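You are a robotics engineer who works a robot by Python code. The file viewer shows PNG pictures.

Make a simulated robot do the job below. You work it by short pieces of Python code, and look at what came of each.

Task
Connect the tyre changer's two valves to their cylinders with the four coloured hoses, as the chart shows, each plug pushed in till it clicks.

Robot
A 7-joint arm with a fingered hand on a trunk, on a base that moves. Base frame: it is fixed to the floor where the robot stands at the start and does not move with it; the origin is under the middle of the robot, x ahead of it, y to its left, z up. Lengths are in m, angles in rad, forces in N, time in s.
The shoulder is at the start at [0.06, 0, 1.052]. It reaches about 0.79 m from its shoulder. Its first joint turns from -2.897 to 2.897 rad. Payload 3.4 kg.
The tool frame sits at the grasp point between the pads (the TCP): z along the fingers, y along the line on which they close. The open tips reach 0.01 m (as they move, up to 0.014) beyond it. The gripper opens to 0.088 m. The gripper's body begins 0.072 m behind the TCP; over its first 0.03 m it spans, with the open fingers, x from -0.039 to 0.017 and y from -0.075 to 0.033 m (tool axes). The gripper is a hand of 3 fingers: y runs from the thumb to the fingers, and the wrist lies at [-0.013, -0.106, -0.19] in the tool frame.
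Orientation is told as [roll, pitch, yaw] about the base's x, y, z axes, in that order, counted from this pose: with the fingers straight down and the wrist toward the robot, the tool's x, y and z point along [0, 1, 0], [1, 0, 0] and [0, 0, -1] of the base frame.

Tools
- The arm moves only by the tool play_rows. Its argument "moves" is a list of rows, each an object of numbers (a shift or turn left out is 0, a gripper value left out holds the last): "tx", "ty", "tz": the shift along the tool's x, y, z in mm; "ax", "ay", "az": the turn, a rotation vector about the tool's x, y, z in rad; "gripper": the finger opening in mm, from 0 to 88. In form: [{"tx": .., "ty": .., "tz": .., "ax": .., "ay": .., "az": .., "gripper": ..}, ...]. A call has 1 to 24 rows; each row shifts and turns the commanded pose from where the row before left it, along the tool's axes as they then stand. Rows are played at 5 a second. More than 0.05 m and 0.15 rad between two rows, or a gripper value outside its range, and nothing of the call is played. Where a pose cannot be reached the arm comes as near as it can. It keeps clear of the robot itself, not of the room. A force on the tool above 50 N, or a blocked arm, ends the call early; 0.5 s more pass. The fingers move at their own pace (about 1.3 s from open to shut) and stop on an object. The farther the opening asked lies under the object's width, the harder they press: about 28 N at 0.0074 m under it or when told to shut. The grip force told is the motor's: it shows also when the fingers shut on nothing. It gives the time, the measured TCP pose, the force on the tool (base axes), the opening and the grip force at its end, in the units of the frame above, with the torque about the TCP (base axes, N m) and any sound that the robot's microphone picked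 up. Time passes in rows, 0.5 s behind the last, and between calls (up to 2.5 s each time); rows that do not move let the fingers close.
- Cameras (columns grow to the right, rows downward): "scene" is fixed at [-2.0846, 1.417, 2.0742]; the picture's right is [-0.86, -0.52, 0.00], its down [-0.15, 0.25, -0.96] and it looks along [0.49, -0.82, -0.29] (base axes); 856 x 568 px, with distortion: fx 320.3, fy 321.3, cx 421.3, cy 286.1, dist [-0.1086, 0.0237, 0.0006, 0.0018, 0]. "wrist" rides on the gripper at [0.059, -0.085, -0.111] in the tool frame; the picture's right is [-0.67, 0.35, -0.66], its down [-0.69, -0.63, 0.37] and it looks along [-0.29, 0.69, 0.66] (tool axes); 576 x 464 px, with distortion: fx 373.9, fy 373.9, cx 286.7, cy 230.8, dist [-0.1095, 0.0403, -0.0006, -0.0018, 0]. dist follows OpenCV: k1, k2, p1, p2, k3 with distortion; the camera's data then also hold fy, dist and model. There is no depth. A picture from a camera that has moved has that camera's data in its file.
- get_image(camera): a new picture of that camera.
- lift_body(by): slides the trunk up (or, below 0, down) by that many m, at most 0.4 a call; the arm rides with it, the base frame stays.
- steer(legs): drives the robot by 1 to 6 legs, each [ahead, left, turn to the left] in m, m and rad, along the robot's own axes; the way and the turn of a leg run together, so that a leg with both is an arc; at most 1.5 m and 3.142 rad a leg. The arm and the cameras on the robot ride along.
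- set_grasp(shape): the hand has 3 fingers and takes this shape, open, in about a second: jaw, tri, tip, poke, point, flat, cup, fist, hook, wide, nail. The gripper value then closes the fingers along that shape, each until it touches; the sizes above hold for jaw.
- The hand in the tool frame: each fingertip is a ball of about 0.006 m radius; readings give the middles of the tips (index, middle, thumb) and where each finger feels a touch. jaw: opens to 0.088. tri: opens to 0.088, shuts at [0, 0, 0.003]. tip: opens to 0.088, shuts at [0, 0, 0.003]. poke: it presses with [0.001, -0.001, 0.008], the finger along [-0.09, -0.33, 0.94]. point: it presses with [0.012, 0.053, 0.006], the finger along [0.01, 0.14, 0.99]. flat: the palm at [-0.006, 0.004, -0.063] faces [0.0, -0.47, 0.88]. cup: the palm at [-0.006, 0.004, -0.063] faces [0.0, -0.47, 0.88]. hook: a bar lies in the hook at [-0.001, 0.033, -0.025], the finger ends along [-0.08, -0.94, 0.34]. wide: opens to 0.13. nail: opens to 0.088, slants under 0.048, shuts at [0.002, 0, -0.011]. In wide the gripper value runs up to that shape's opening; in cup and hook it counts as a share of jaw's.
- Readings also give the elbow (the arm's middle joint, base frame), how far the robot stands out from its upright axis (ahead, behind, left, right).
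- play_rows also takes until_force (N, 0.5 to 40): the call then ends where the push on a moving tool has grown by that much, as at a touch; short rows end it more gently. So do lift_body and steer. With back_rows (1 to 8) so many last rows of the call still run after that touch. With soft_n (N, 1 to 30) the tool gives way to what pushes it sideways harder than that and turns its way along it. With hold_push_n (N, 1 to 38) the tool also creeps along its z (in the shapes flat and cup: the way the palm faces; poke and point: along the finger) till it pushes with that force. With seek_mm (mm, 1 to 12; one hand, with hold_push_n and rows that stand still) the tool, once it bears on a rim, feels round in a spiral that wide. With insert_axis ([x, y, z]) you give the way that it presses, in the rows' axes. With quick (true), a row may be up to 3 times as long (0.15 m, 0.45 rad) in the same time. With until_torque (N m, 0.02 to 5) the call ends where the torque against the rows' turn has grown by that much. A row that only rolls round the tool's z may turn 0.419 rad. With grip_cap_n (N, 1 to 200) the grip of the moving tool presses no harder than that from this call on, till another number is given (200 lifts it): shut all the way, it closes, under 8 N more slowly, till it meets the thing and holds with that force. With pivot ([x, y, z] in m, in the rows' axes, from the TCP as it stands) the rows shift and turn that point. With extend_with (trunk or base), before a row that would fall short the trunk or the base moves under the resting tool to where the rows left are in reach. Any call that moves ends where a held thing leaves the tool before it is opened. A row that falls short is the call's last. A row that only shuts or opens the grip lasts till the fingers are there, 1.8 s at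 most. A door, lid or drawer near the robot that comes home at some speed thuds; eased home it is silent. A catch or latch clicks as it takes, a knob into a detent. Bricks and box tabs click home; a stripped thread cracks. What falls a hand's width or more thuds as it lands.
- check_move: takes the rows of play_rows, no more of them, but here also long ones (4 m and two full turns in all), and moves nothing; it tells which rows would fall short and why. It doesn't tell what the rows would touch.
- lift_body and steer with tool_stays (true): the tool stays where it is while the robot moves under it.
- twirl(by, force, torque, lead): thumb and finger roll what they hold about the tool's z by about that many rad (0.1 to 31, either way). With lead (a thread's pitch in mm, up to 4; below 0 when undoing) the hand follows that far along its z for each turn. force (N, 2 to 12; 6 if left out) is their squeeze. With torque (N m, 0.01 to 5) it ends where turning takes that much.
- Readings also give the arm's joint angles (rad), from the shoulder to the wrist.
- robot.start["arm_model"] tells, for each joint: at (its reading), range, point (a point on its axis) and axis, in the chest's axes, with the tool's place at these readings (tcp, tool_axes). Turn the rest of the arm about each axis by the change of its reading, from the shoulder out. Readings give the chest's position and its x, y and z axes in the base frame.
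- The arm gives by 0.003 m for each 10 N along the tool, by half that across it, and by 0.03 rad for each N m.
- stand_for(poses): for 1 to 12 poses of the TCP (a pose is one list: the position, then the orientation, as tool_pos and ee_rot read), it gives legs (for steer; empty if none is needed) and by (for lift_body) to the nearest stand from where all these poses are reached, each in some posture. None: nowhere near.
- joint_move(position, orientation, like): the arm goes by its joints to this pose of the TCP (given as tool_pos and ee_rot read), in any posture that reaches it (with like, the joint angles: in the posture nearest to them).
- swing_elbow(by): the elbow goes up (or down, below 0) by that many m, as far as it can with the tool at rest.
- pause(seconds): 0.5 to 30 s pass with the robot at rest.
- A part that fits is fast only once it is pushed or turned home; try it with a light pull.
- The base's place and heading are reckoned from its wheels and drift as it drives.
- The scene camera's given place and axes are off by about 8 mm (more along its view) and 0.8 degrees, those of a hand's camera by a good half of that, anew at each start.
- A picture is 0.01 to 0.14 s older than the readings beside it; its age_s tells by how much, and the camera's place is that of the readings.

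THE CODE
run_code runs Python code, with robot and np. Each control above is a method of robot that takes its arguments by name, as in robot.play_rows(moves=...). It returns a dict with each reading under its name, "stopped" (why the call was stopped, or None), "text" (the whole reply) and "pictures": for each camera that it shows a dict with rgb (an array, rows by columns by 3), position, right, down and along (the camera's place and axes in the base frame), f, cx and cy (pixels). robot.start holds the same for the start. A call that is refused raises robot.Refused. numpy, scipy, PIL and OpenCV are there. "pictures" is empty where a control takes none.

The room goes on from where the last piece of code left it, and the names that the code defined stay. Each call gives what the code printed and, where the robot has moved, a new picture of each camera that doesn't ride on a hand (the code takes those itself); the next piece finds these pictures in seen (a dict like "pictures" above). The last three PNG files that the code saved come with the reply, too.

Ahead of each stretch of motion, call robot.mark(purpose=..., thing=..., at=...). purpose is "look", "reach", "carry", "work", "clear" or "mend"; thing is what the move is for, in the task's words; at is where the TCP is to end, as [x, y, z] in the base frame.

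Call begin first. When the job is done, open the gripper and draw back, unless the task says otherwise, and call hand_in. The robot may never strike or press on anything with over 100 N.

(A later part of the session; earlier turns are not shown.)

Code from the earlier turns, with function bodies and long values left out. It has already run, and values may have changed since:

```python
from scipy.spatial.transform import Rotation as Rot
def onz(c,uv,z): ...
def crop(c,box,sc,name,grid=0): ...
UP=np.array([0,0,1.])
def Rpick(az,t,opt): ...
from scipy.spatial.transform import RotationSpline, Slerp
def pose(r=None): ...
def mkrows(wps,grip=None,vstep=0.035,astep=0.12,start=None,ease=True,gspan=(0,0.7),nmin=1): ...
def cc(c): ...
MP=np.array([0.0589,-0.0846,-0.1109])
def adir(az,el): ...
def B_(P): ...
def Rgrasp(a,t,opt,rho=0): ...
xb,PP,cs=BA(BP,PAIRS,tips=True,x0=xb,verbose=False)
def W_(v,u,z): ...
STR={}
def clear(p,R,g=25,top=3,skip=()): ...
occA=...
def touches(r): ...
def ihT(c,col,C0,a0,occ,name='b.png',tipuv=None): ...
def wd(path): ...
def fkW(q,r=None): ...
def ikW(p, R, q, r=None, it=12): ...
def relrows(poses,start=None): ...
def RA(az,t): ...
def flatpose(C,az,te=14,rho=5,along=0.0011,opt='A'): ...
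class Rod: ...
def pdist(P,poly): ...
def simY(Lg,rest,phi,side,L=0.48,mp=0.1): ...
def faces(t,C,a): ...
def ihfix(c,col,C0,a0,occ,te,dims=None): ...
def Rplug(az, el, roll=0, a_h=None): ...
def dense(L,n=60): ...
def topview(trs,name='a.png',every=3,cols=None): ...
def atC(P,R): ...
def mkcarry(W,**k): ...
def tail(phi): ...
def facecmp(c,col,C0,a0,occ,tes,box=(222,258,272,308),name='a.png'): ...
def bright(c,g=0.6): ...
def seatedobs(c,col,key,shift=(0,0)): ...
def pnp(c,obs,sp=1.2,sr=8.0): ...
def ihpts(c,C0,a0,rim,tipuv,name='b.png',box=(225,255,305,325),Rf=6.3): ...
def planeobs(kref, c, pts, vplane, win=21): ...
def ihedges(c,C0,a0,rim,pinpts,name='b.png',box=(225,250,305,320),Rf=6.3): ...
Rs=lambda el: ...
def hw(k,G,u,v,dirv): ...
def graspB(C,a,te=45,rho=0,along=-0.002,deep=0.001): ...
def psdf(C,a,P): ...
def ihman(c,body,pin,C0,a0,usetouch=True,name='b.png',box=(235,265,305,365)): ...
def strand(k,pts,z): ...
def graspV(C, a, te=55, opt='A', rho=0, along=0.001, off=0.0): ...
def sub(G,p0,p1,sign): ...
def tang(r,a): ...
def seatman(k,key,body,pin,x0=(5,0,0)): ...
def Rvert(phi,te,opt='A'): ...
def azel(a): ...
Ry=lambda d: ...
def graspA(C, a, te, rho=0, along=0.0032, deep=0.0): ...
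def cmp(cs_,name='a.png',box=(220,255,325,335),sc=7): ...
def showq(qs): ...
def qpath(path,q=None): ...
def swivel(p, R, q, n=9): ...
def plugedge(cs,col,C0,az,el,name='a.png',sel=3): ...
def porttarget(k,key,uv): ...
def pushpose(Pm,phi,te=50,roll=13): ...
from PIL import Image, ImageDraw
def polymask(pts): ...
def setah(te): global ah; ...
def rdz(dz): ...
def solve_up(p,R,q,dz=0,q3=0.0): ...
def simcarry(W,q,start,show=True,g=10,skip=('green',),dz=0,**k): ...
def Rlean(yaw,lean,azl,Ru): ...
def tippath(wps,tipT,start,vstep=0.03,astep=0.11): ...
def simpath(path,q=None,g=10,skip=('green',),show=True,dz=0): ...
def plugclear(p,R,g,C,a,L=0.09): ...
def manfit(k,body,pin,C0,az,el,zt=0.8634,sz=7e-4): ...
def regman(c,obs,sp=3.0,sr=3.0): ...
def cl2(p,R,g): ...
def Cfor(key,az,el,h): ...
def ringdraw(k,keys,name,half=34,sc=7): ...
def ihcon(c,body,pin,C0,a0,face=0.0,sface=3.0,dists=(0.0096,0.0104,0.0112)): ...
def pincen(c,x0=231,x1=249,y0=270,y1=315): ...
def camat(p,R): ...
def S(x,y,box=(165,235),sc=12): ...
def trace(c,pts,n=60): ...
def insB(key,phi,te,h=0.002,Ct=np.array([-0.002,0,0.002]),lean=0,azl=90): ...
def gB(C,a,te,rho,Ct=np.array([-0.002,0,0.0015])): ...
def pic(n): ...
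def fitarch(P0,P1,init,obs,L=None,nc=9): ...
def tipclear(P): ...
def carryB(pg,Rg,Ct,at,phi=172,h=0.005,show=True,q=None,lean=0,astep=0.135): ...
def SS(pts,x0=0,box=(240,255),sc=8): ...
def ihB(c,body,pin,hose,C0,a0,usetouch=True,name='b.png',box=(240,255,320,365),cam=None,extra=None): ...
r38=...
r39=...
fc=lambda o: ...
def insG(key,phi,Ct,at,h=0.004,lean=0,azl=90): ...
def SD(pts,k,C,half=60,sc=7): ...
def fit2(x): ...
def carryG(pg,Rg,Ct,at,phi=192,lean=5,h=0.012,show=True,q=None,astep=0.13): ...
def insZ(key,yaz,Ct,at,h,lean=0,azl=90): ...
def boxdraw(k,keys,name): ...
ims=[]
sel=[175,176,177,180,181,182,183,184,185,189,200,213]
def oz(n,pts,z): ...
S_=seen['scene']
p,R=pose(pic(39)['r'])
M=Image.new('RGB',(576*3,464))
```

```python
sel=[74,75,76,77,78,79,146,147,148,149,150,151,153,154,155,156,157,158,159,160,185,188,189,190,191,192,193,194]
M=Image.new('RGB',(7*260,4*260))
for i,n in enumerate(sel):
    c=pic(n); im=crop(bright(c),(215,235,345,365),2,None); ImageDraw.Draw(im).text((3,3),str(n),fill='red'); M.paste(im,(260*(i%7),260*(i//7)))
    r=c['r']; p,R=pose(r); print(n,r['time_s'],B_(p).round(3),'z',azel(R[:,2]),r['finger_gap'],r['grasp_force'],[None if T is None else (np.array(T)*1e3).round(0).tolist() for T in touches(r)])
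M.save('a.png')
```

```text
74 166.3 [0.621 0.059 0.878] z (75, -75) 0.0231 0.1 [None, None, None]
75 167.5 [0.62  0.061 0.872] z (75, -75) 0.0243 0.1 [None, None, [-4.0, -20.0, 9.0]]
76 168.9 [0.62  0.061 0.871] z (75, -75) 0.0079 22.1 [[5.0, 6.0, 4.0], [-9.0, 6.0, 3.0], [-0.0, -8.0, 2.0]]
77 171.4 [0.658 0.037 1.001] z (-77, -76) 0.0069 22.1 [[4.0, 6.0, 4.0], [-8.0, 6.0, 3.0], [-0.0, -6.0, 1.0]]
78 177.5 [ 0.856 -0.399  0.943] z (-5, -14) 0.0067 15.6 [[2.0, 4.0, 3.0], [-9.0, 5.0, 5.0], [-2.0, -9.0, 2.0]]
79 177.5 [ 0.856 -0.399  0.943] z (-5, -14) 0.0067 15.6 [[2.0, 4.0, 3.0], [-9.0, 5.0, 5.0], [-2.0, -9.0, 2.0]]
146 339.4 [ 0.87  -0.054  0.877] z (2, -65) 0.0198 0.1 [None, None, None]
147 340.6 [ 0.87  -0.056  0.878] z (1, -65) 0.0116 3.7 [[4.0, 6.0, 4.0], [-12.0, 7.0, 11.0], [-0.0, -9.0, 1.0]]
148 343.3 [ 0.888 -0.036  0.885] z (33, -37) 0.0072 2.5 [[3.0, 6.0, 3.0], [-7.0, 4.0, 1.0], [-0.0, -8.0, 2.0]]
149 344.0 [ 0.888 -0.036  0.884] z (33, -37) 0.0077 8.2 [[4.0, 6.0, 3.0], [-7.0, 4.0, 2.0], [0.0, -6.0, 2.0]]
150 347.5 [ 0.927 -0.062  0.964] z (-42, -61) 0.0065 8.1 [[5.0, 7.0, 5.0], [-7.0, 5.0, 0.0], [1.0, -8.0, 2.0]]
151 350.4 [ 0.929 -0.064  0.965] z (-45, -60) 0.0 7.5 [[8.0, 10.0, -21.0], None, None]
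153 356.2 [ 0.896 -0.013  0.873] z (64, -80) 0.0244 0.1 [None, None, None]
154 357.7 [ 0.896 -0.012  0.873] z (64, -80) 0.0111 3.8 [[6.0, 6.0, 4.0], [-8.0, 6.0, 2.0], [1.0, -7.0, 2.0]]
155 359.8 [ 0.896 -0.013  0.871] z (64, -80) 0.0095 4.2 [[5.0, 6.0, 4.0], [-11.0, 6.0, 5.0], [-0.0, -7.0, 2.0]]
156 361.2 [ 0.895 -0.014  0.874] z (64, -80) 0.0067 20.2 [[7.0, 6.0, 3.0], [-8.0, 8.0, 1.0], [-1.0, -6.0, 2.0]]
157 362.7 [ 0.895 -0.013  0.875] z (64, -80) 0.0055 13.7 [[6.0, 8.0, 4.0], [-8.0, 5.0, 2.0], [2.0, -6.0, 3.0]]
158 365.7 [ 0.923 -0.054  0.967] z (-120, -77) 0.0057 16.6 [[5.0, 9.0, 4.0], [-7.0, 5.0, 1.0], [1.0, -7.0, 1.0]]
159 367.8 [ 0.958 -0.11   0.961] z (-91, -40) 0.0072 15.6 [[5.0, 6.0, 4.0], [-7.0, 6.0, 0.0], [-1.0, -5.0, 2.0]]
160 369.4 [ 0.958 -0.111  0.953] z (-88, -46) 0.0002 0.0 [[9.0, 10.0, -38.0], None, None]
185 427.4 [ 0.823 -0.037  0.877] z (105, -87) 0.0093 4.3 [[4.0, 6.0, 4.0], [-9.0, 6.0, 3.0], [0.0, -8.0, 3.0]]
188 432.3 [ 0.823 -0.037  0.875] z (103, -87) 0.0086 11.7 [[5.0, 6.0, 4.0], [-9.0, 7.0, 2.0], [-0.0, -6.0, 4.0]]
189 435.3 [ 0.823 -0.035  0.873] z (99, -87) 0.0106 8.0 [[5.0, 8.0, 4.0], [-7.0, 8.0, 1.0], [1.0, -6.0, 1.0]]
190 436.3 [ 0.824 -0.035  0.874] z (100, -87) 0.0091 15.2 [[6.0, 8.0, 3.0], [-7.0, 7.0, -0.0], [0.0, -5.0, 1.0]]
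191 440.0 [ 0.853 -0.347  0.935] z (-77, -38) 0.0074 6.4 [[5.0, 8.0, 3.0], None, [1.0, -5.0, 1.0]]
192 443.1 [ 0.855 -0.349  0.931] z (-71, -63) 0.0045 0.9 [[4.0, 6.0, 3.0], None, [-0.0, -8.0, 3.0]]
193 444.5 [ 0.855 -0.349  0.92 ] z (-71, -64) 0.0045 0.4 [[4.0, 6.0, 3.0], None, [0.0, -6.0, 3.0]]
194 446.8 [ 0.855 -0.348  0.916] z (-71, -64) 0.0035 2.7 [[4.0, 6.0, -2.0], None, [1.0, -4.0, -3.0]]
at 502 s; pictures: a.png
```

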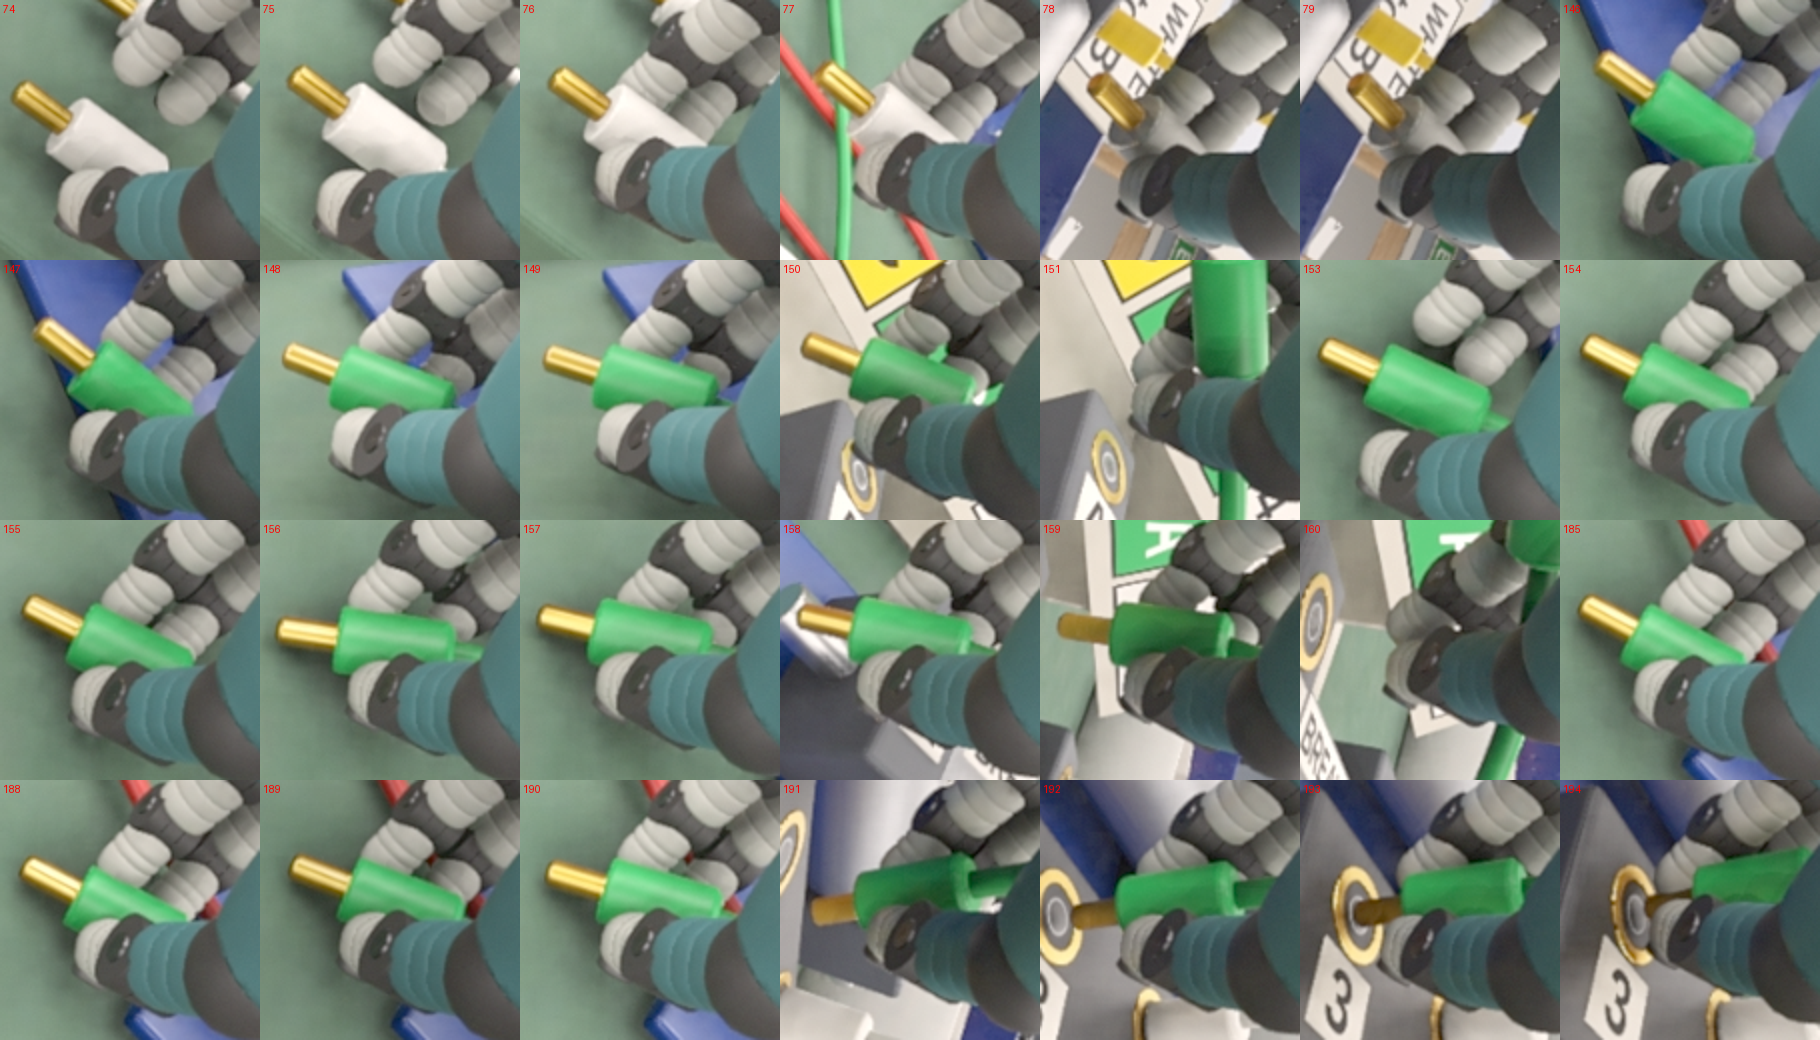

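```python
Cr1,az1,el1=plugedge([cc(pic(180)),cc(pic(185)),cc(pic(189))],'red',W_(0.888,0.031,0.8683),55+16,0)
ar1=adir(az1,el1)
STR['green']=(np.array([W_(*q) for q in [(0.96,-0.11,0.95),(0.945,-0.115,1.0),(0.905,-0.135,1.05),(0.86,-0.17,1.075),(0.828,-0.215,1.075),(0.825,-0.27,1.05),(0.84,-0.32,1.0),(0.853,-0.343,0.96),(0.856,-0.348,0.93)]]),0.003)
STR['g3plug']=(np.array([PP['p3'],PP['p3']+0.024*UP]),0.007)
pf,Rf=flatpose(Cr1,az1,te=10,rho=2,along=0.001)
p0,R0=pose(); print(B_(p0),azel(R0[:,0]),azel(R0[:,1]),azel(R0[:,2]))
yv=R0[:,1]; xv=R0[:,0].copy(); xv[2]=0; xv/=np.linalg.norm(xv)
pl=R0.T@(PP['p3']+0.012*UP-p0); print('plug in tool',(pl*1e3).round(1),(R0.T@UP).round(2))
sl=Slerp([0,1],Rot.from_matrix([R0,Rf]))
w1=(p0+0.008*yv-0.003*UP,R0)
wps=[(p0+0.008*yv-0.012*xv+0.003*UP,R0),(p0+0.003*yv-0.04*xv+0.012*UP,R0),(W_(0.765,-0.335,0.95),sl(0.1).as_matrix()),(W_(0.735,-0.22,0.965),sl(0.4).as_matrix()),(W_(0.775,-0.06,0.955),sl(0.75).as_matrix()),(pf+W_(-0.012,-0.006,0.04),Rf),(pf+0.022*UP,Rf)]
rows=mkrows(wps,start=w1,vstep=0.035); pathT=mkrows.path
q=simpath(pathT,g=25,skip=()); print(len(rows))
```

```text
plug [0.8455 0.2734 0.868 ] [0.8881 0.0298 0.868 ] az 71.9 el 1.9 err 0.46
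[ 0.8475 -0.3385  0.9196] (52, 1) (-38, 15) (-36, -75)
plug in tool [-2.5 11.   5.9] [ 0.01  0.26 -0.97]
[ 0.8456 -0.3534  0.925 ] [-0.59  0.37 -0.72  2.15  1.37 -0.27 -0.8 ] 0.0 0.0 dq 0.04 [(2.4, 'g3plug', 'index'), (2.6, 'white', 'middleP')]
[ 0.826 -0.372  0.932] [-0.57  0.28 -0.75  2.22  1.24 -0.27 -0.75] 0.0 0.0 dq 0.13 [(-3.3, 'white', 'index'), (8.9, 'w4plug', 'middle')]
[ 0.8    -0.3601  0.9404] [-0.64  0.14 -0.78  2.33  1.31 -0.34 -0.86] 0.0 0.0 dq 0.14 [(20.4, 'white', 'index'), (29.6, 'green', 'index')]
[ 0.7716 -0.341   0.9481] [-0.71 -0.04 -0.77  2.44  1.4  -0.46 -0.99] 0.0 0.0 dq 0.18 [(40.3, 'green', 'index'), (46.9, 'V34', 'index')]
[ 0.754  -0.32    0.9538] [-0.75 -0.16 -0.73  2.5   1.5  -0.55 -1.07] 0.0 0.0 dq 0.12 [(49.0, 'green', 'index'), (61.9, 'V34', 'index')]
[ 0.741  -0.2895  0.9591] [-0.79 -0.23 -0.66  2.53  1.61 -0.65 -1.12] 0.0 0.0 dq 0.11 [(58.2, 'green', 'index'), (78.5, 'V34', 'index')]
[ 0.7339 -0.2548  0.9632] [-0.86 -0.25 -0.58  2.53  1.72 -0.72 -1.13] 0.0 0.0 dq 0.11 [(66.6, 'green', 'indexP'), (89.6, 'table', 'thumb')]
[ 0.7346 -0.2222  0.965 ] [-0.92 -0.21 -0.54  2.49  1.82 -0.76 -1.12] 0.0 0.0 dq 0.1 [(71.7, 'green', 'indexP'), (78.0, 'yellow', 'index')]
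[ 0.7411 -0.1923  0.9646] [-0.97 -0.14 -0.51  2.42  1.9  -0.76 -1.11] 0.0 0.0 dq 0.08 [(66.3, 'yellow', 'index'), (72.8, 'green', 'indexP')]
[ 0.7486 -0.1604  0.9634] [-1.01 -0.05 -0.48  2.34  1.98 -0.77 -1.11] 0.0 0.0 dq 0.09 [(65.0, 'yellow', 'index'), (72.3, 'V12', 'index')]
[ 0.7566 -0.128   0.9614] [-1.04  0.04 -0.46  2.26  2.07 -0.77 -1.12] 0.0 0.0 dq 0.09 [(65.4, 'V12', 'index'), (75.2, 'yellow', 'middle')]
[ 0.7649 -0.0964  0.9589] [-1.06  0.13 -0.43  2.16  2.15 -0.77 -1.13] 0.0 0.0 dq 0.1 [(62.6, 'V12', 'index'), (80.2, 'sp12', 'index')]
[ 0.773  -0.067   0.9558] [-1.07  0.21 -0.41  2.06  2.22 -0.77 -1.15] 0.0 0.0 dq 0.1 [(66.8, 'V12', 'middle'), (77.8, 'sp12', 'index')]
[ 0.7849 -0.0408  0.9516] [-1.06  0.3  -0.38  1.96  2.28 -0.77 -1.18] 0.0 0.0 dq 0.1 [(76.3, 'plate', 'middle'), (77.2, 'V12', 'middle')]
[ 0.8078 -0.018   0.9443] [-1.02  0.41 -0.36  1.82  2.36 -0.76 -1.24] 0.0 0.0 dq 0.14 [(69.4, 'plate', 'middle'), (73.0, 'table', 'thumb')]
[0.836  0.0013 0.9339] [-0.96  0.54 -0.33  1.66  2.43 -0.75 -1.3 ] 0.0 0.0 dq 0.16 [(62.8, 'table', 'middle'), (67.1, 'plate', 'middle')]
[0.8632 0.0168 0.9207] [-0.9   0.66 -0.3   1.51  2.48 -0.75 -1.36] 0.0 0.0 dq 0.16 [(49.2, 'table', 'middle'), (66.6, 'plate', 'middle')]
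[0.8807 0.0266 0.9062] [-0.86  0.75 -0.28  1.4   2.51 -0.74 -1.39] 0.0 0.0 dq 0.11 [(34.5, 'table', 'middle'), (60.7, 'rodA', 'middle')]
[0.8882 0.0301 0.8936] [-0.85  0.81 -0.28  1.35  2.52 -0.74 -1.39] 0.0 0.0 dq 0.05 [(21.9, 'table', 'middle'), (57.4, 'rodA', 'middle')]
19
at 502 s; pictures: a.png
```

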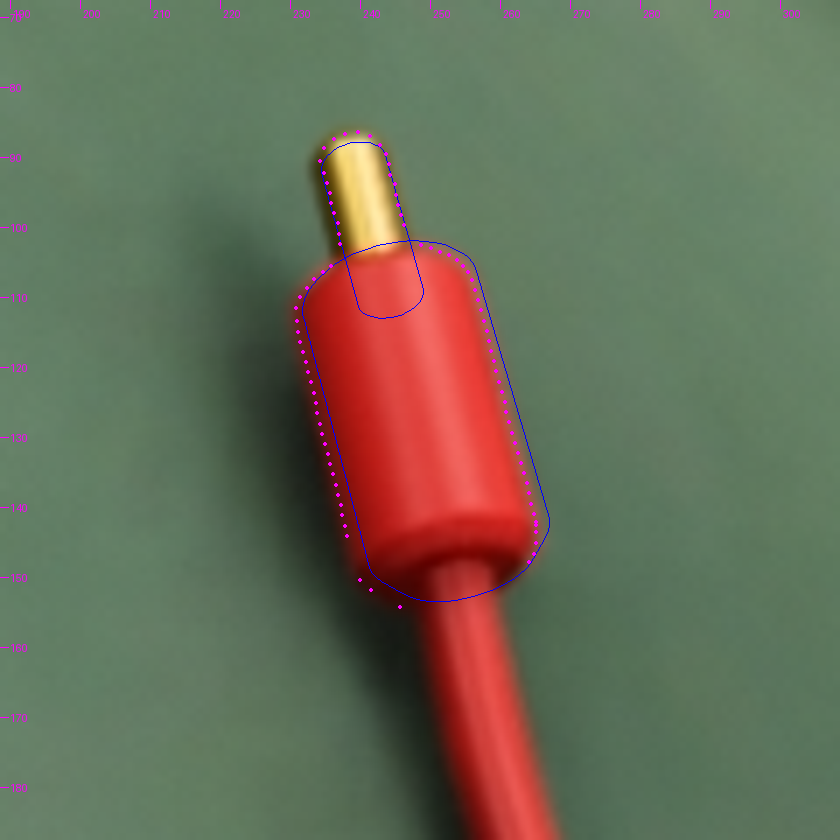

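```python
CtA=np.array([-0.001,0,0.0032]); atA=np.array([np.cos(0.17),0,np.sin(0.17)])
CtB=np.array([-0.004,0.001,0.004]); atB=np.array([-0.66,-0.03,0.75]); atB/=np.linalg.norm(atB)
def plugB(C,head,el,rho=0,te=48): 
    R=Rgrasp(adir(head+16,max(el,-89.5)),te,'B',rho); return W_(*C)-R@CtB,R
seq=[('pick',(pf,Rf)),('p1 lean',insG('p1',80,CtA,atA,0.002,25,260)),('p1',insG('p1',80,CtA,atA,-0.006)),('up',(W_(0.82,-0.07,0.97),Rvert(95,55))),
('mid',(W_(0.76,-0.02,0.97),Rpick(90+16,0,'A'))),('mid2',(W_(0.73,0.0,0.96),Rpick(20+16,0,'A'))),
('pickB',plugB((0.70,0.0,0.875),120,-22)),('c1',plugB((0.67,-0.07,0.94),155,-40)),('c2',plugB((0.66,-0.2,0.96),195,-55)),('c3',plugB((0.71,-0.36,0.97),235,-60)),('c4',plugB((0.83,-0.45,0.98),262,-70)),('D',insG('D',262,CtB,atB,0.008))]
for q_ in ([-0.6,0.8,0,1.35,2.5,-0.7,-1.4],[-0.6,0.8,0,1.35,-0.6,0.7,1.7]):
    q=np.array(q_); prev=seq[0][1]
    for nm,(p,R) in seq:
        sl=Slerp([0,1],Rot.from_matrix([prev[1],R]))
        for t in np.linspace(0,1,12): q,cost=solve_up(prev[0]*(1-t)+p*t,sl(t).as_matrix(),q)
        prev=(p,R); print(nm,q.round(2),round(cost,6),'y',azel(R[:,1]),fc(clear(p,R,12,2)))
    print()
```

```text
pick [-0.66  0.83  0.    1.35  2.24 -0.79 -1.22] 0.0 y (-34, 2) [(-0.3, 'table', 'middle'), (51.0, 'plate', 'middle')]
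p1 lean [-0.58  0.77  0.    1.49  1.95 -1.29 -2.12] 0.0 y (-10, 0) [(13.7, 'V12', 'index'), (13.8, 'cylAB', 'index')]
p1 [-0.64  1.08  0.    1.22  1.78 -1.6  -2.3 ] 0.0 y (-10, 0) [(-6.9, 'table', 'cam'), (7.0, 'V12', 'index')]
up [-0.69  0.43  0.    1.73  2.09 -0.98 -2.13] 0.0 y (5, 0) [(74.8, 'sp12', 'index'), (78.0, 'V12', 'middle')]
mid [-0.67  0.13  0.    2.04  2.38 -0.57 -1.9 ] 0.0 y (0, 0) [(99.5, 'table', 'index'), (103.2, 'plate', 'middle')]
mid2 [-0.85  0.53  0.    1.52  2.58 -1.46 -0.9 ] 0.0 y (-70, 0) [(89.5, 'table', 'index'), (117.5, 'plate', 'index')]
pickB [-0.48  0.89  0.    1.25  3.47 -1.7  -0.28] 0.0 y (-150, 0) [(4.7, 'table', 'index'), (59.3, 'sp12', 'cam')]
c1 [-0.65  0.5   0.    1.62  2.96 -1.66 -0.49] 0.0 y (-115, 0) [(72.3, 'table', 'index'), (137.7, 'green', 'cam')]
c2 [-0.57 -0.16  0.    2.39  2.42 -1.14 -0.82] 0.0 y (-75, 0) [(92.7, 'table', 'middle'), (145.9, 'green', 'indexP')]
c3 [ 0.42 -0.29  0.    2.49  3.32 -0.27 -3.03] 0.0 y (-35, 0) [(101.6, 'green', 'index'), (102.1, 'table', 'middle')]
c4 [ 0.69  0.42  0.    1.66  4.02 -0.83 -4.1 ] 0.0 y (-8, 0) [(46.1, 'white', 'index'), (58.4, 'w4plug', 'index')]
D [ 0.61  1.01  0.    0.89  4.17 -1.07 -3.82] 0.0 y (-8, 2) [(22.9, 'cylCD', 'middle'), (57.6, 'tray', 'palm')]

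pick [-0.66  0.83  0.    1.35 -0.91  0.79  1.92] 0.0 y (-34, 2) [(-0.3, 'table', 'middle'), (51.0, 'plate', 'middle')]
p1 lean [-0.58  0.76  0.    1.49 -1.19  1.29  1.03] 0.0 y (-10, 0) [(13.7, 'V12', 'index'), (13.8, 'cylAB', 'index')]
p1 [-0.64  1.07  0.    1.22 -1.36  1.6   0.84] 0.0 y (-10, 0) [(-6.9, 'table', 'cam'), (7.0, 'V12', 'index')]
up [-0.69  0.43  0.    1.73 -1.05  0.98  1.02] 0.0 y (5, 0) [(74.8, 'sp12', 'index'), (78.0, 'V12', 'middle')]
mid [-0.67  0.13  0.    2.04 -0.76  0.57  1.24] 0.0 y (0, 0) [(99.5, 'table', 'index'), (103.2, 'plate', 'middle')]
mid2 [-0.85  0.53  0.    1.52 -0.56  1.46  2.24] 0.0 y (-70, 0) [(89.5, 'table', 'index'), (117.5, 'plate', 'index')]
pickB [-0.48  0.89  0.    1.25  0.33  1.7   2.87] 0.0 y (-150, 0) [(4.7, 'table', 'index'), (59.3, 'sp12', 'cam')]
c1 [-0.65  0.5   0.    1.62 -0.18  1.66  2.66] 0.0 y (-115, 0) [(72.3, 'table', 'index'), (137.7, 'green', 'cam')]
c2 [-0.57 -0.16  0.    2.39 -0.73  1.14  2.32] 0.0 y (-75, 0) [(92.7, 'table', 'middle'), (145.9, 'green', 'indexP')]
c3 [ 0.42 -0.29  0.    2.49  0.18  0.27  0.11] 0.0 y (-35, 0) [(101.6, 'green', 'index'), (102.1, 'table', 'middle')]
c4 [ 0.69  0.42  0.    1.66  0.88  0.83 -0.96] 0.0 y (-8, 0) [(46.1, 'white', 'index'), (58.4, 'w4plug', 'index')]
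D [ 0.61  1.01  0.    0.89  1.03  1.07 -0.68] 0.0 y (-8, 2) [(22.9, 'cylCD', 'middle'), (57.6, 'tray', 'palm')]
at 502 s; pictures: none, as the robot has not moved
```

```python
for n in (75,76,77,78,80,81,82,177,178,179,188,206):
    c=pic(n); p,R=pose(c['r']); T=p+np.array(c['r']['fingertips'])@R.T
    print(n,B_(p),'x',azel(R[:,0]),'y',azel(R[:,1]),'z',azel(R[:,2]),'tips z',((T[:,2]-0.8615)*1e3).round(1),'cam',B_(p+R@MP),c['r']['contact_force'])
for n,col in ((76,'white'),(77,'white'),(178,'red'),(179,'red')):
    try: ihT(pic(n),col,np.array([-0.001,-0.001,0.0035]),np.array([0.97,0,0.22]),occA,name=None)
    except Exception as e: print(n,e)
M=Image.new('RGB',(576*3,464*2))
for i,n in enumerate((77,78,80,81,83,84)): M.paste(crop(pic(n),(0,0,576,464),1,None),(576*(i%3),464*(i//3)))
M.save('a.png')
```

```text
75 [0.6195 0.0609 0.8715] x (95, 14) y (4, 5) z (75, -75) tips z [9.1 6.1 7.4] cam [0.523  0.0848 0.9858] [0.1, 0.1, 2.7]
76 [0.6195 0.0608 0.8714] x (95, 14) y (4, 5) z (75, -75) tips z [8.4 6.6 7. ] cam [0.523  0.0847 0.9857] [0.0, 0.2, 0.1]
77 [0.6578 0.0371 1.0014] x (99, -14) y (9, 1) z (-77, -76) tips z [134.9 139.7 137.7] cam [0.5597 0.1068 1.0933] [0.0, 0.7, -0.8]
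78 [ 0.8564 -0.3986  0.9432] x (-192, -76) y (84, 2) z (-5, -14) tips z [79.3 89.6 82.6] cam [ 0.7271 -0.4701  0.9102] [-0.9, 0.5, -0.2]
80 [ 0.8605 -0.3947  0.927 ] x (-192, -76) y (85, 2) z (-5, -14) tips z [63.7 75.2 64.5] cam [ 0.7313 -0.4664  0.894 ] [-0.4, -0.6, -0.4]
81 [ 0.8603 -0.397   0.9219] x (-192, -76) y (84, 2) z (-5, -14) tips z [56.6 69.5 61.6] cam [ 0.7309 -0.4682  0.8887] [-0.3, 1.0, 4.0]
82 [ 0.8574 -0.3968  0.9252] x (-193, -76) y (84, 2) z (-5, -14) tips z [56.9 72.8 62.9] cam [ 0.7279 -0.4678  0.892 ] [2.9, 0.7, 1.6]
177 [0.7857 0.0597 0.8722] x (99, 7) y (8, 2) z (81, -83) tips z [8.7 6.5 7.1] cam [0.6912 0.0914 0.9862] [0.2, 0.8, 1.6]
178 [0.8426 0.0524 0.88  ] x (81, 7) y (-10, 2) z (61, -83) tips z [16.8 14.8 16.1] cam [0.762  0.112  0.9935] [-0.8, 1.1, 0.4]
179 [0.8911 0.0357 0.8752] x (62, 7) y (-29, 2) z (42, -83) tips z [12.  10.1 11.3] cam [0.8343 0.1185 0.9886] [0.9, 0.3, 0.1]
188 [ 0.8231 -0.0368  0.8754] x (98, 3) y (8, 0) z (103, -87) tips z [10.7  9.5 11.7] cam [0.7327 0.0043 0.9896] [0.7, 1.1, 4.2]
206 [ 0.8004 -0.2642  0.8759] x (-109, -12) y (156, -20) z (11, -66) tips z [ 6.4  9.8 15.8] cam [ 0.8107 -0.3589  0.9936] [-1.2, 0.5, 1.3]
inhand 0.303 C [-1.9 -0.8  2.9] a [ 0.992 -0.103  0.073] t_eff 4.2 tip [22.1 -3.3  4.7] res [-0.8  0.6  1.4 -0.9 -0.6  0.5]
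inhand 0.412 C [-1.8 -0.4  3.1] a [ 0.998 -0.029  0.049] t_eff 2.8 tip [22.4 -1.1  4.3] res [-0.8  0.4  1.7 -1.   0.1 -0.4]
inhand 0.314 C [-0.   0.9  1.6] a [0.962 0.077 0.262] t_eff 15.3 tip [23.2  2.8  8. ] res [ 0.1  0.  -0.6  1.4  1.6 -0.4]
inhand 0.316 C [0.  0.8 1.5] a [0.959 0.08  0.271] t_eff 15.8 tip [23.2  2.8  8. ] res [ 0.2 -0.3 -0.3  1.2  1.4 -0.4]
at 502 s; pictures: a.png
```

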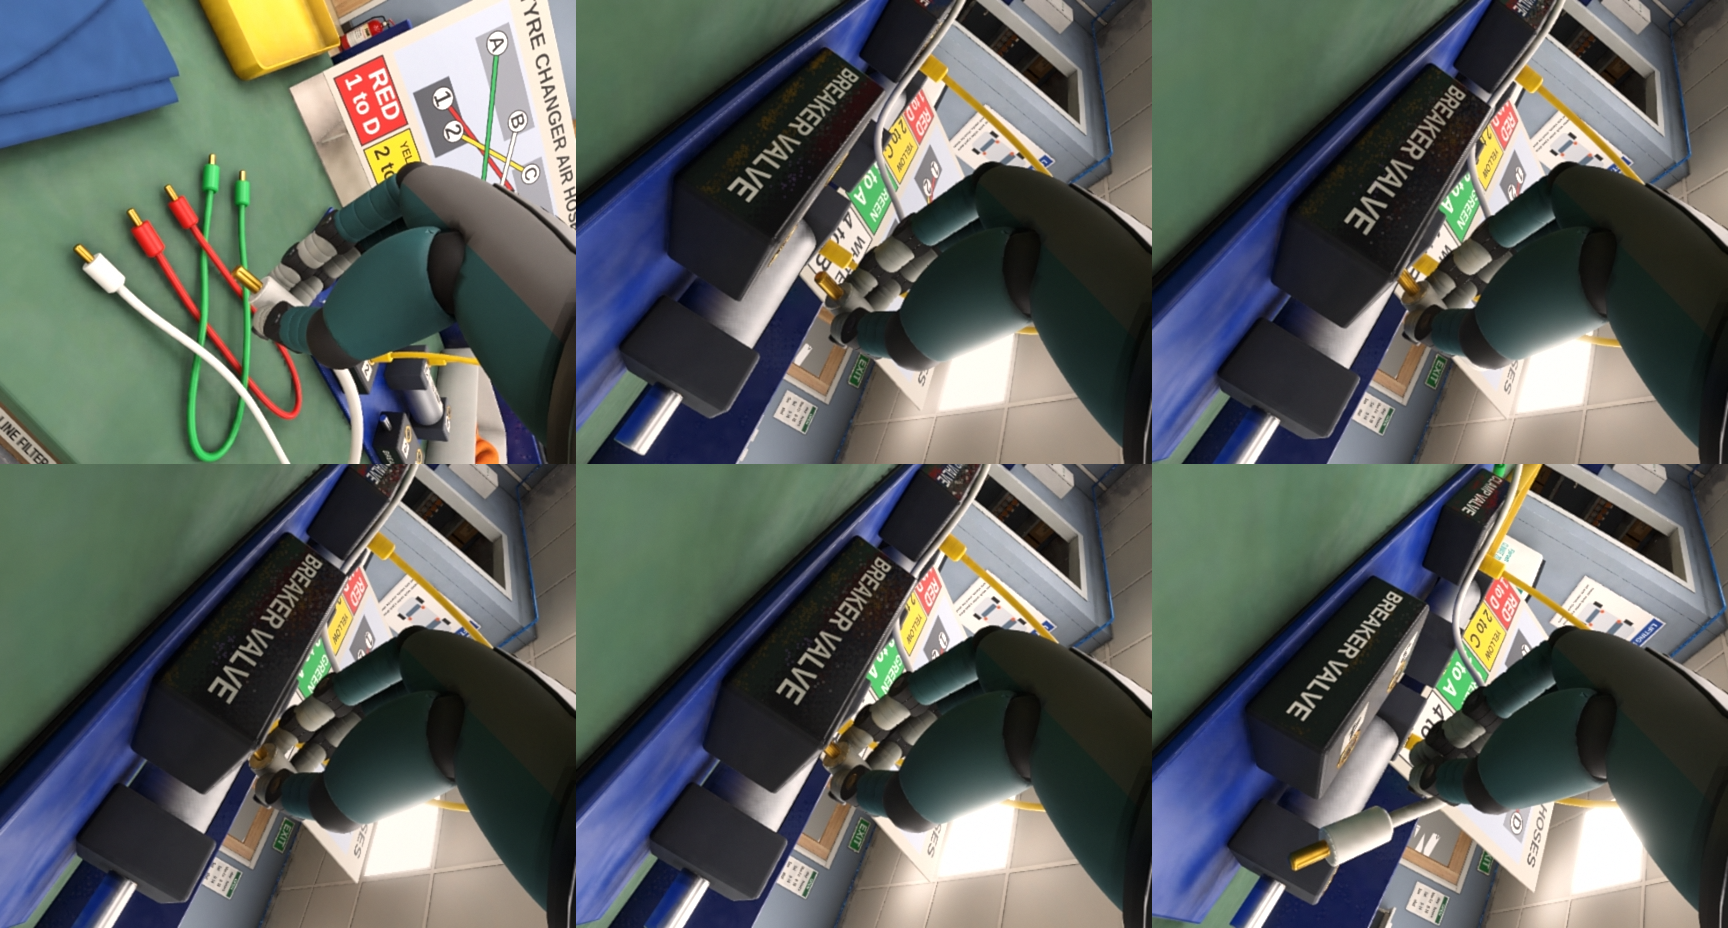

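```python
for n in list(range(83,100))+list(range(116,134)):
    c=pic(n); r=c['r']; p,R=pose(r); print(n,r['time_s'],B_(p).round(3),'z',azel(R[:,2]),'y',azel(R[:,1]),r['finger_gap'],r['grasp_force'],r['contact_force'],[None if T is None else (np.array(T)*1e3).round(0).tolist() for T in touches(r)])
for j,sel in enumerate((range(84,96),range(118,130))):
    M=Image.new('RGB',(4*440,3*400))
    for i,n in enumerate(sel):
        im=crop(bright(pic(n)),(150,200,370,400),2,None); ImageDraw.Draw(im).text((3,3),str(n),fill='red'); M.paste(im,(440*(i%4),400*(i//4)))
    M.save('ab'[j]+'.png')
```

```text
83 182.3 [ 0.857 -0.397  0.925] z (-5, -14) y (84, 2) 0.0066 21.9 [2.9, 0.7, 1.6] [[4.0, 6.0, 4.0], [-10.0, 7.0, 4.0], [-0.0, -8.0, 3.0]]
84 184.8 [ 0.827 -0.398  0.941] z (-5, -23) y (84, 1) 0.0 0.2 [-0.1, -0.7, 0.1] [None, None, None]
85 190.0 [ 0.823 -0.402  0.926] z (10, -78) y (100, 0) 0.0 22.1 [0.6, 0.3, -0.2] [None, None, None]
86 196.4 [ 0.819 -0.44   0.914] z (-102, -78) y (-12, 0) 0.0238 0.0 [0.0, -0.5, 0.9] [None, None, None]
87 197.9 [ 0.816 -0.44   0.896] z (-109, -82) y (-17, 0) 0.0238 0.1 [0.3, -0.2, -0.6] [None, None, None]
88 199.4 [ 0.816 -0.44   0.895] z (-109, -82) y (-17, 0) 0.0055 15.1 [0.3, -0.5, 0.3] [[6.0, 6.0, 3.0], [-6.0, 6.0, 8.0], [0.0, -7.0, 3.0]]
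89 204.1 [ 0.854 -0.402  0.948] z (68, -49) y (-19, 2) 0.0 4.9 [0.5, 0.2, -0.8] [[4.0, 7.0, 7.0], [-5.0, 2.0, 4.0], [-2.0, -3.0, 4.0]]
90 205.7 [ 0.853 -0.404  0.945] z (81, -45) y (-19, -10) 0.0 5.1 [0.6, 0.2, 1.8] [[3.0, 8.0, 7.0], [-5.0, 0.0, 4.0], [-2.0, -3.0, 4.0]]
91 207.0 [ 0.851 -0.405  0.944] z (81, -45) y (-19, -9) 0.0 4.9 [0.3, 0.8, 1.7] [[4.0, 6.0, 7.0], [-5.0, -0.0, 6.0], None]
92 208.1 [ 0.849 -0.403  0.947] z (81, -44) y (-19, -10) 0.0 5.0 [-0.4, -0.3, -1.3] [[3.0, 7.0, 8.0], [-5.0, -0.0, 5.0], [-2.0, -3.0, 3.0]]
93 209.5 [ 0.849 -0.404  0.945] z (81, -44) y (-19, -10) 0.0 5.6 [0.7, 0.3, 2.5] [[3.0, 8.0, 7.0], [-4.0, -2.0, 4.0], [-2.0, -3.0, 4.0]]
94 210.4 [ 0.851 -0.404  0.945] z (81, -44) y (-19, -10) 0.0 5.1 [-0.3, -0.4, -0.2] [[3.0, 8.0, 7.0], [-5.0, -1.0, 5.0], [-2.0, -2.0, 5.0]]
95 212.4 [ 0.85  -0.406  0.939] z (81, -44) y (-19, -10) 0.0 5.1 [0.9, 0.3, -2.6] [[3.0, 8.0, 7.0], None, [-3.0, -2.0, 4.0]]
96 214.6 [ 0.85  -0.404  0.931] z (81, -44) y (-19, -10) 0.0 5.5 [0.8, 0.3, 9.6] [[4.0, 8.0, 7.0], None, [-1.0, -3.0, 5.0]]
97 215.9 [ 0.85  -0.404  0.936] z (81, -44) y (-19, -10) 0.0 5.0 [-0.5, 0.1, -9.6] [[2.0, 7.0, 8.0], None, None]
98 228.4 [ 0.754 -0.23   0.974] z (107, -68) y (18, 0) 0.0296 0.1 [0.8, -0.4, 0.3] [None, None, None]
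99 230.7 [ 0.744 -0.097  0.902] z (99, -64) y (34, 12) 0.0208 0.1 [0.5, 1.0, -0.1] [None, None, None]
116 262.3 [ 0.734 -0.098  0.88 ] z (123, -70) y (36, 1) 0.0019 5.2 [0.4, -0.2, 0.4] [[5.0, 4.0, 4.0], [-8.0, 5.0, 1.0], [1.0, -9.0, 3.0]]
117 262.9 [ 0.734 -0.098  0.88 ] z (123, -70) y (36, 1) 0.0016 10.9 [0.0, -0.3, -0.3] [[4.0, 4.0, 4.0], [-8.0, 5.0, 1.0], [-0.0, -9.0, 3.0]]
118 266.4 [ 0.82  -0.261  0.982] z (-25, -55) y (57, 5) 0.0016 11.0 [-0.4, -0.2, 0.7] [[4.0, 5.0, 3.0], [-8.0, 5.0, 2.0], [-1.0, -8.0, 4.0]]
119 270.3 [ 0.96  -0.225  0.96 ] z (-2, -35) y (80, 11) 0.0011 10.2 [-0.7, -1.1, -1.3] [[3.0, 5.0, 4.0], [-7.0, 5.0, 1.0], [-3.0, -7.0, 3.0]]
120 272.7 [ 0.958 -0.229  0.956] z (7, -56) y (75, 14) 0.0012 10.1 [-0.4, 0.0, 0.1] [[4.0, 6.0, 4.0], [-7.0, 4.0, 2.0], [-2.0, -8.0, 3.0]]
121 275.4 [ 0.958 -0.228  0.942] z (8, -59) y (74, 14) 0.0004 14.7 [-2.9, 0.0, -3.4] [[6.0, 7.0, 4.0], [-6.0, 5.0, -1.0], [-3.0, -4.0, 2.0]]
122 277.5 [ 0.96  -0.23   0.939] z (8, -58) y (75, 14) 0.0 15.1 [-1.3, 1.3, 8.5] [[4.0, 7.0, 3.0], [-5.0, 3.0, -1.0], [-2.0, -3.0, 2.0]]
123 279.1 [ 0.967 -0.228  0.938] z (8, -58) y (74, 14) 0.0 21.6 [6.3, 4.8, 2.0] [[6.0, 3.0, 2.0], None, [-2.0, -2.0, -5.0]]
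124 282.7 [ 0.955 -0.228  0.946] z (-2, -46) y (88, 0) 0.0242 0.0 [-0.4, 1.1, -0.2] [None, None, None]
125 286.8 [ 0.952 -0.228  0.94 ] z (-2, -46) y (88, 0) 0.0044 20.0 [-6.8, -1.2, 9.0] [[5.0, 6.0, 7.0], [-10.0, 7.0, 2.0], [-1.0, -5.0, 3.0]]
126 287.8 [ 0.952 -0.228  0.94 ] z (-2, -46) y (88, 0) 0.0045 20.2 [-13.3, -2.4, 15.2] [[4.0, 5.0, 8.0], [-8.0, 6.0, 2.0], [2.0, -5.0, 6.0]]
127 289.0 [ 0.955 -0.23   0.94 ] z (-2, -46) y (88, 0) 0.0254 0.1 [0.2, 0.1, -0.7] [None, None, None]
128 290.7 [ 0.957 -0.23   0.963] z (13, -50) y (88, 12) 0.0254 0.0 [0.0, 0.3, -0.6] [None, None, None]
129 292.7 [ 0.956 -0.229  0.963] z (13, -50) y (88, 12) 0.0 6.3 [-0.5, -0.7, 2.1] [None, None, None]
130 294.4 [ 0.955 -0.229  0.958] z (14, -50) y (88, 12) 0.0 5.3 [-2.2, -0.5, 14.1] [[6.0, 3.0, 8.0], None, [2.0, -5.0, 8.0]]
131 296.1 [ 0.957 -0.231  0.962] z (13, -51) y (88, 12) 0.0 10.0 [-2.8, -2.5, -3.6] [None, None, None]
132 301.5 [ 0.785 -0.274  0.975] z (-19, -52) y (70, 0) 0.0235 0.1 [0.4, -0.3, -0.2] [None, None, None]
133 306.7 [ 0.846 -0.003  0.907] z (40, -78) y (-41, 2) 0.0235 0.1 [0.2, 0.7, 0.8] [None, None, None]
at 502 s; pictures: a.png, b.png
```

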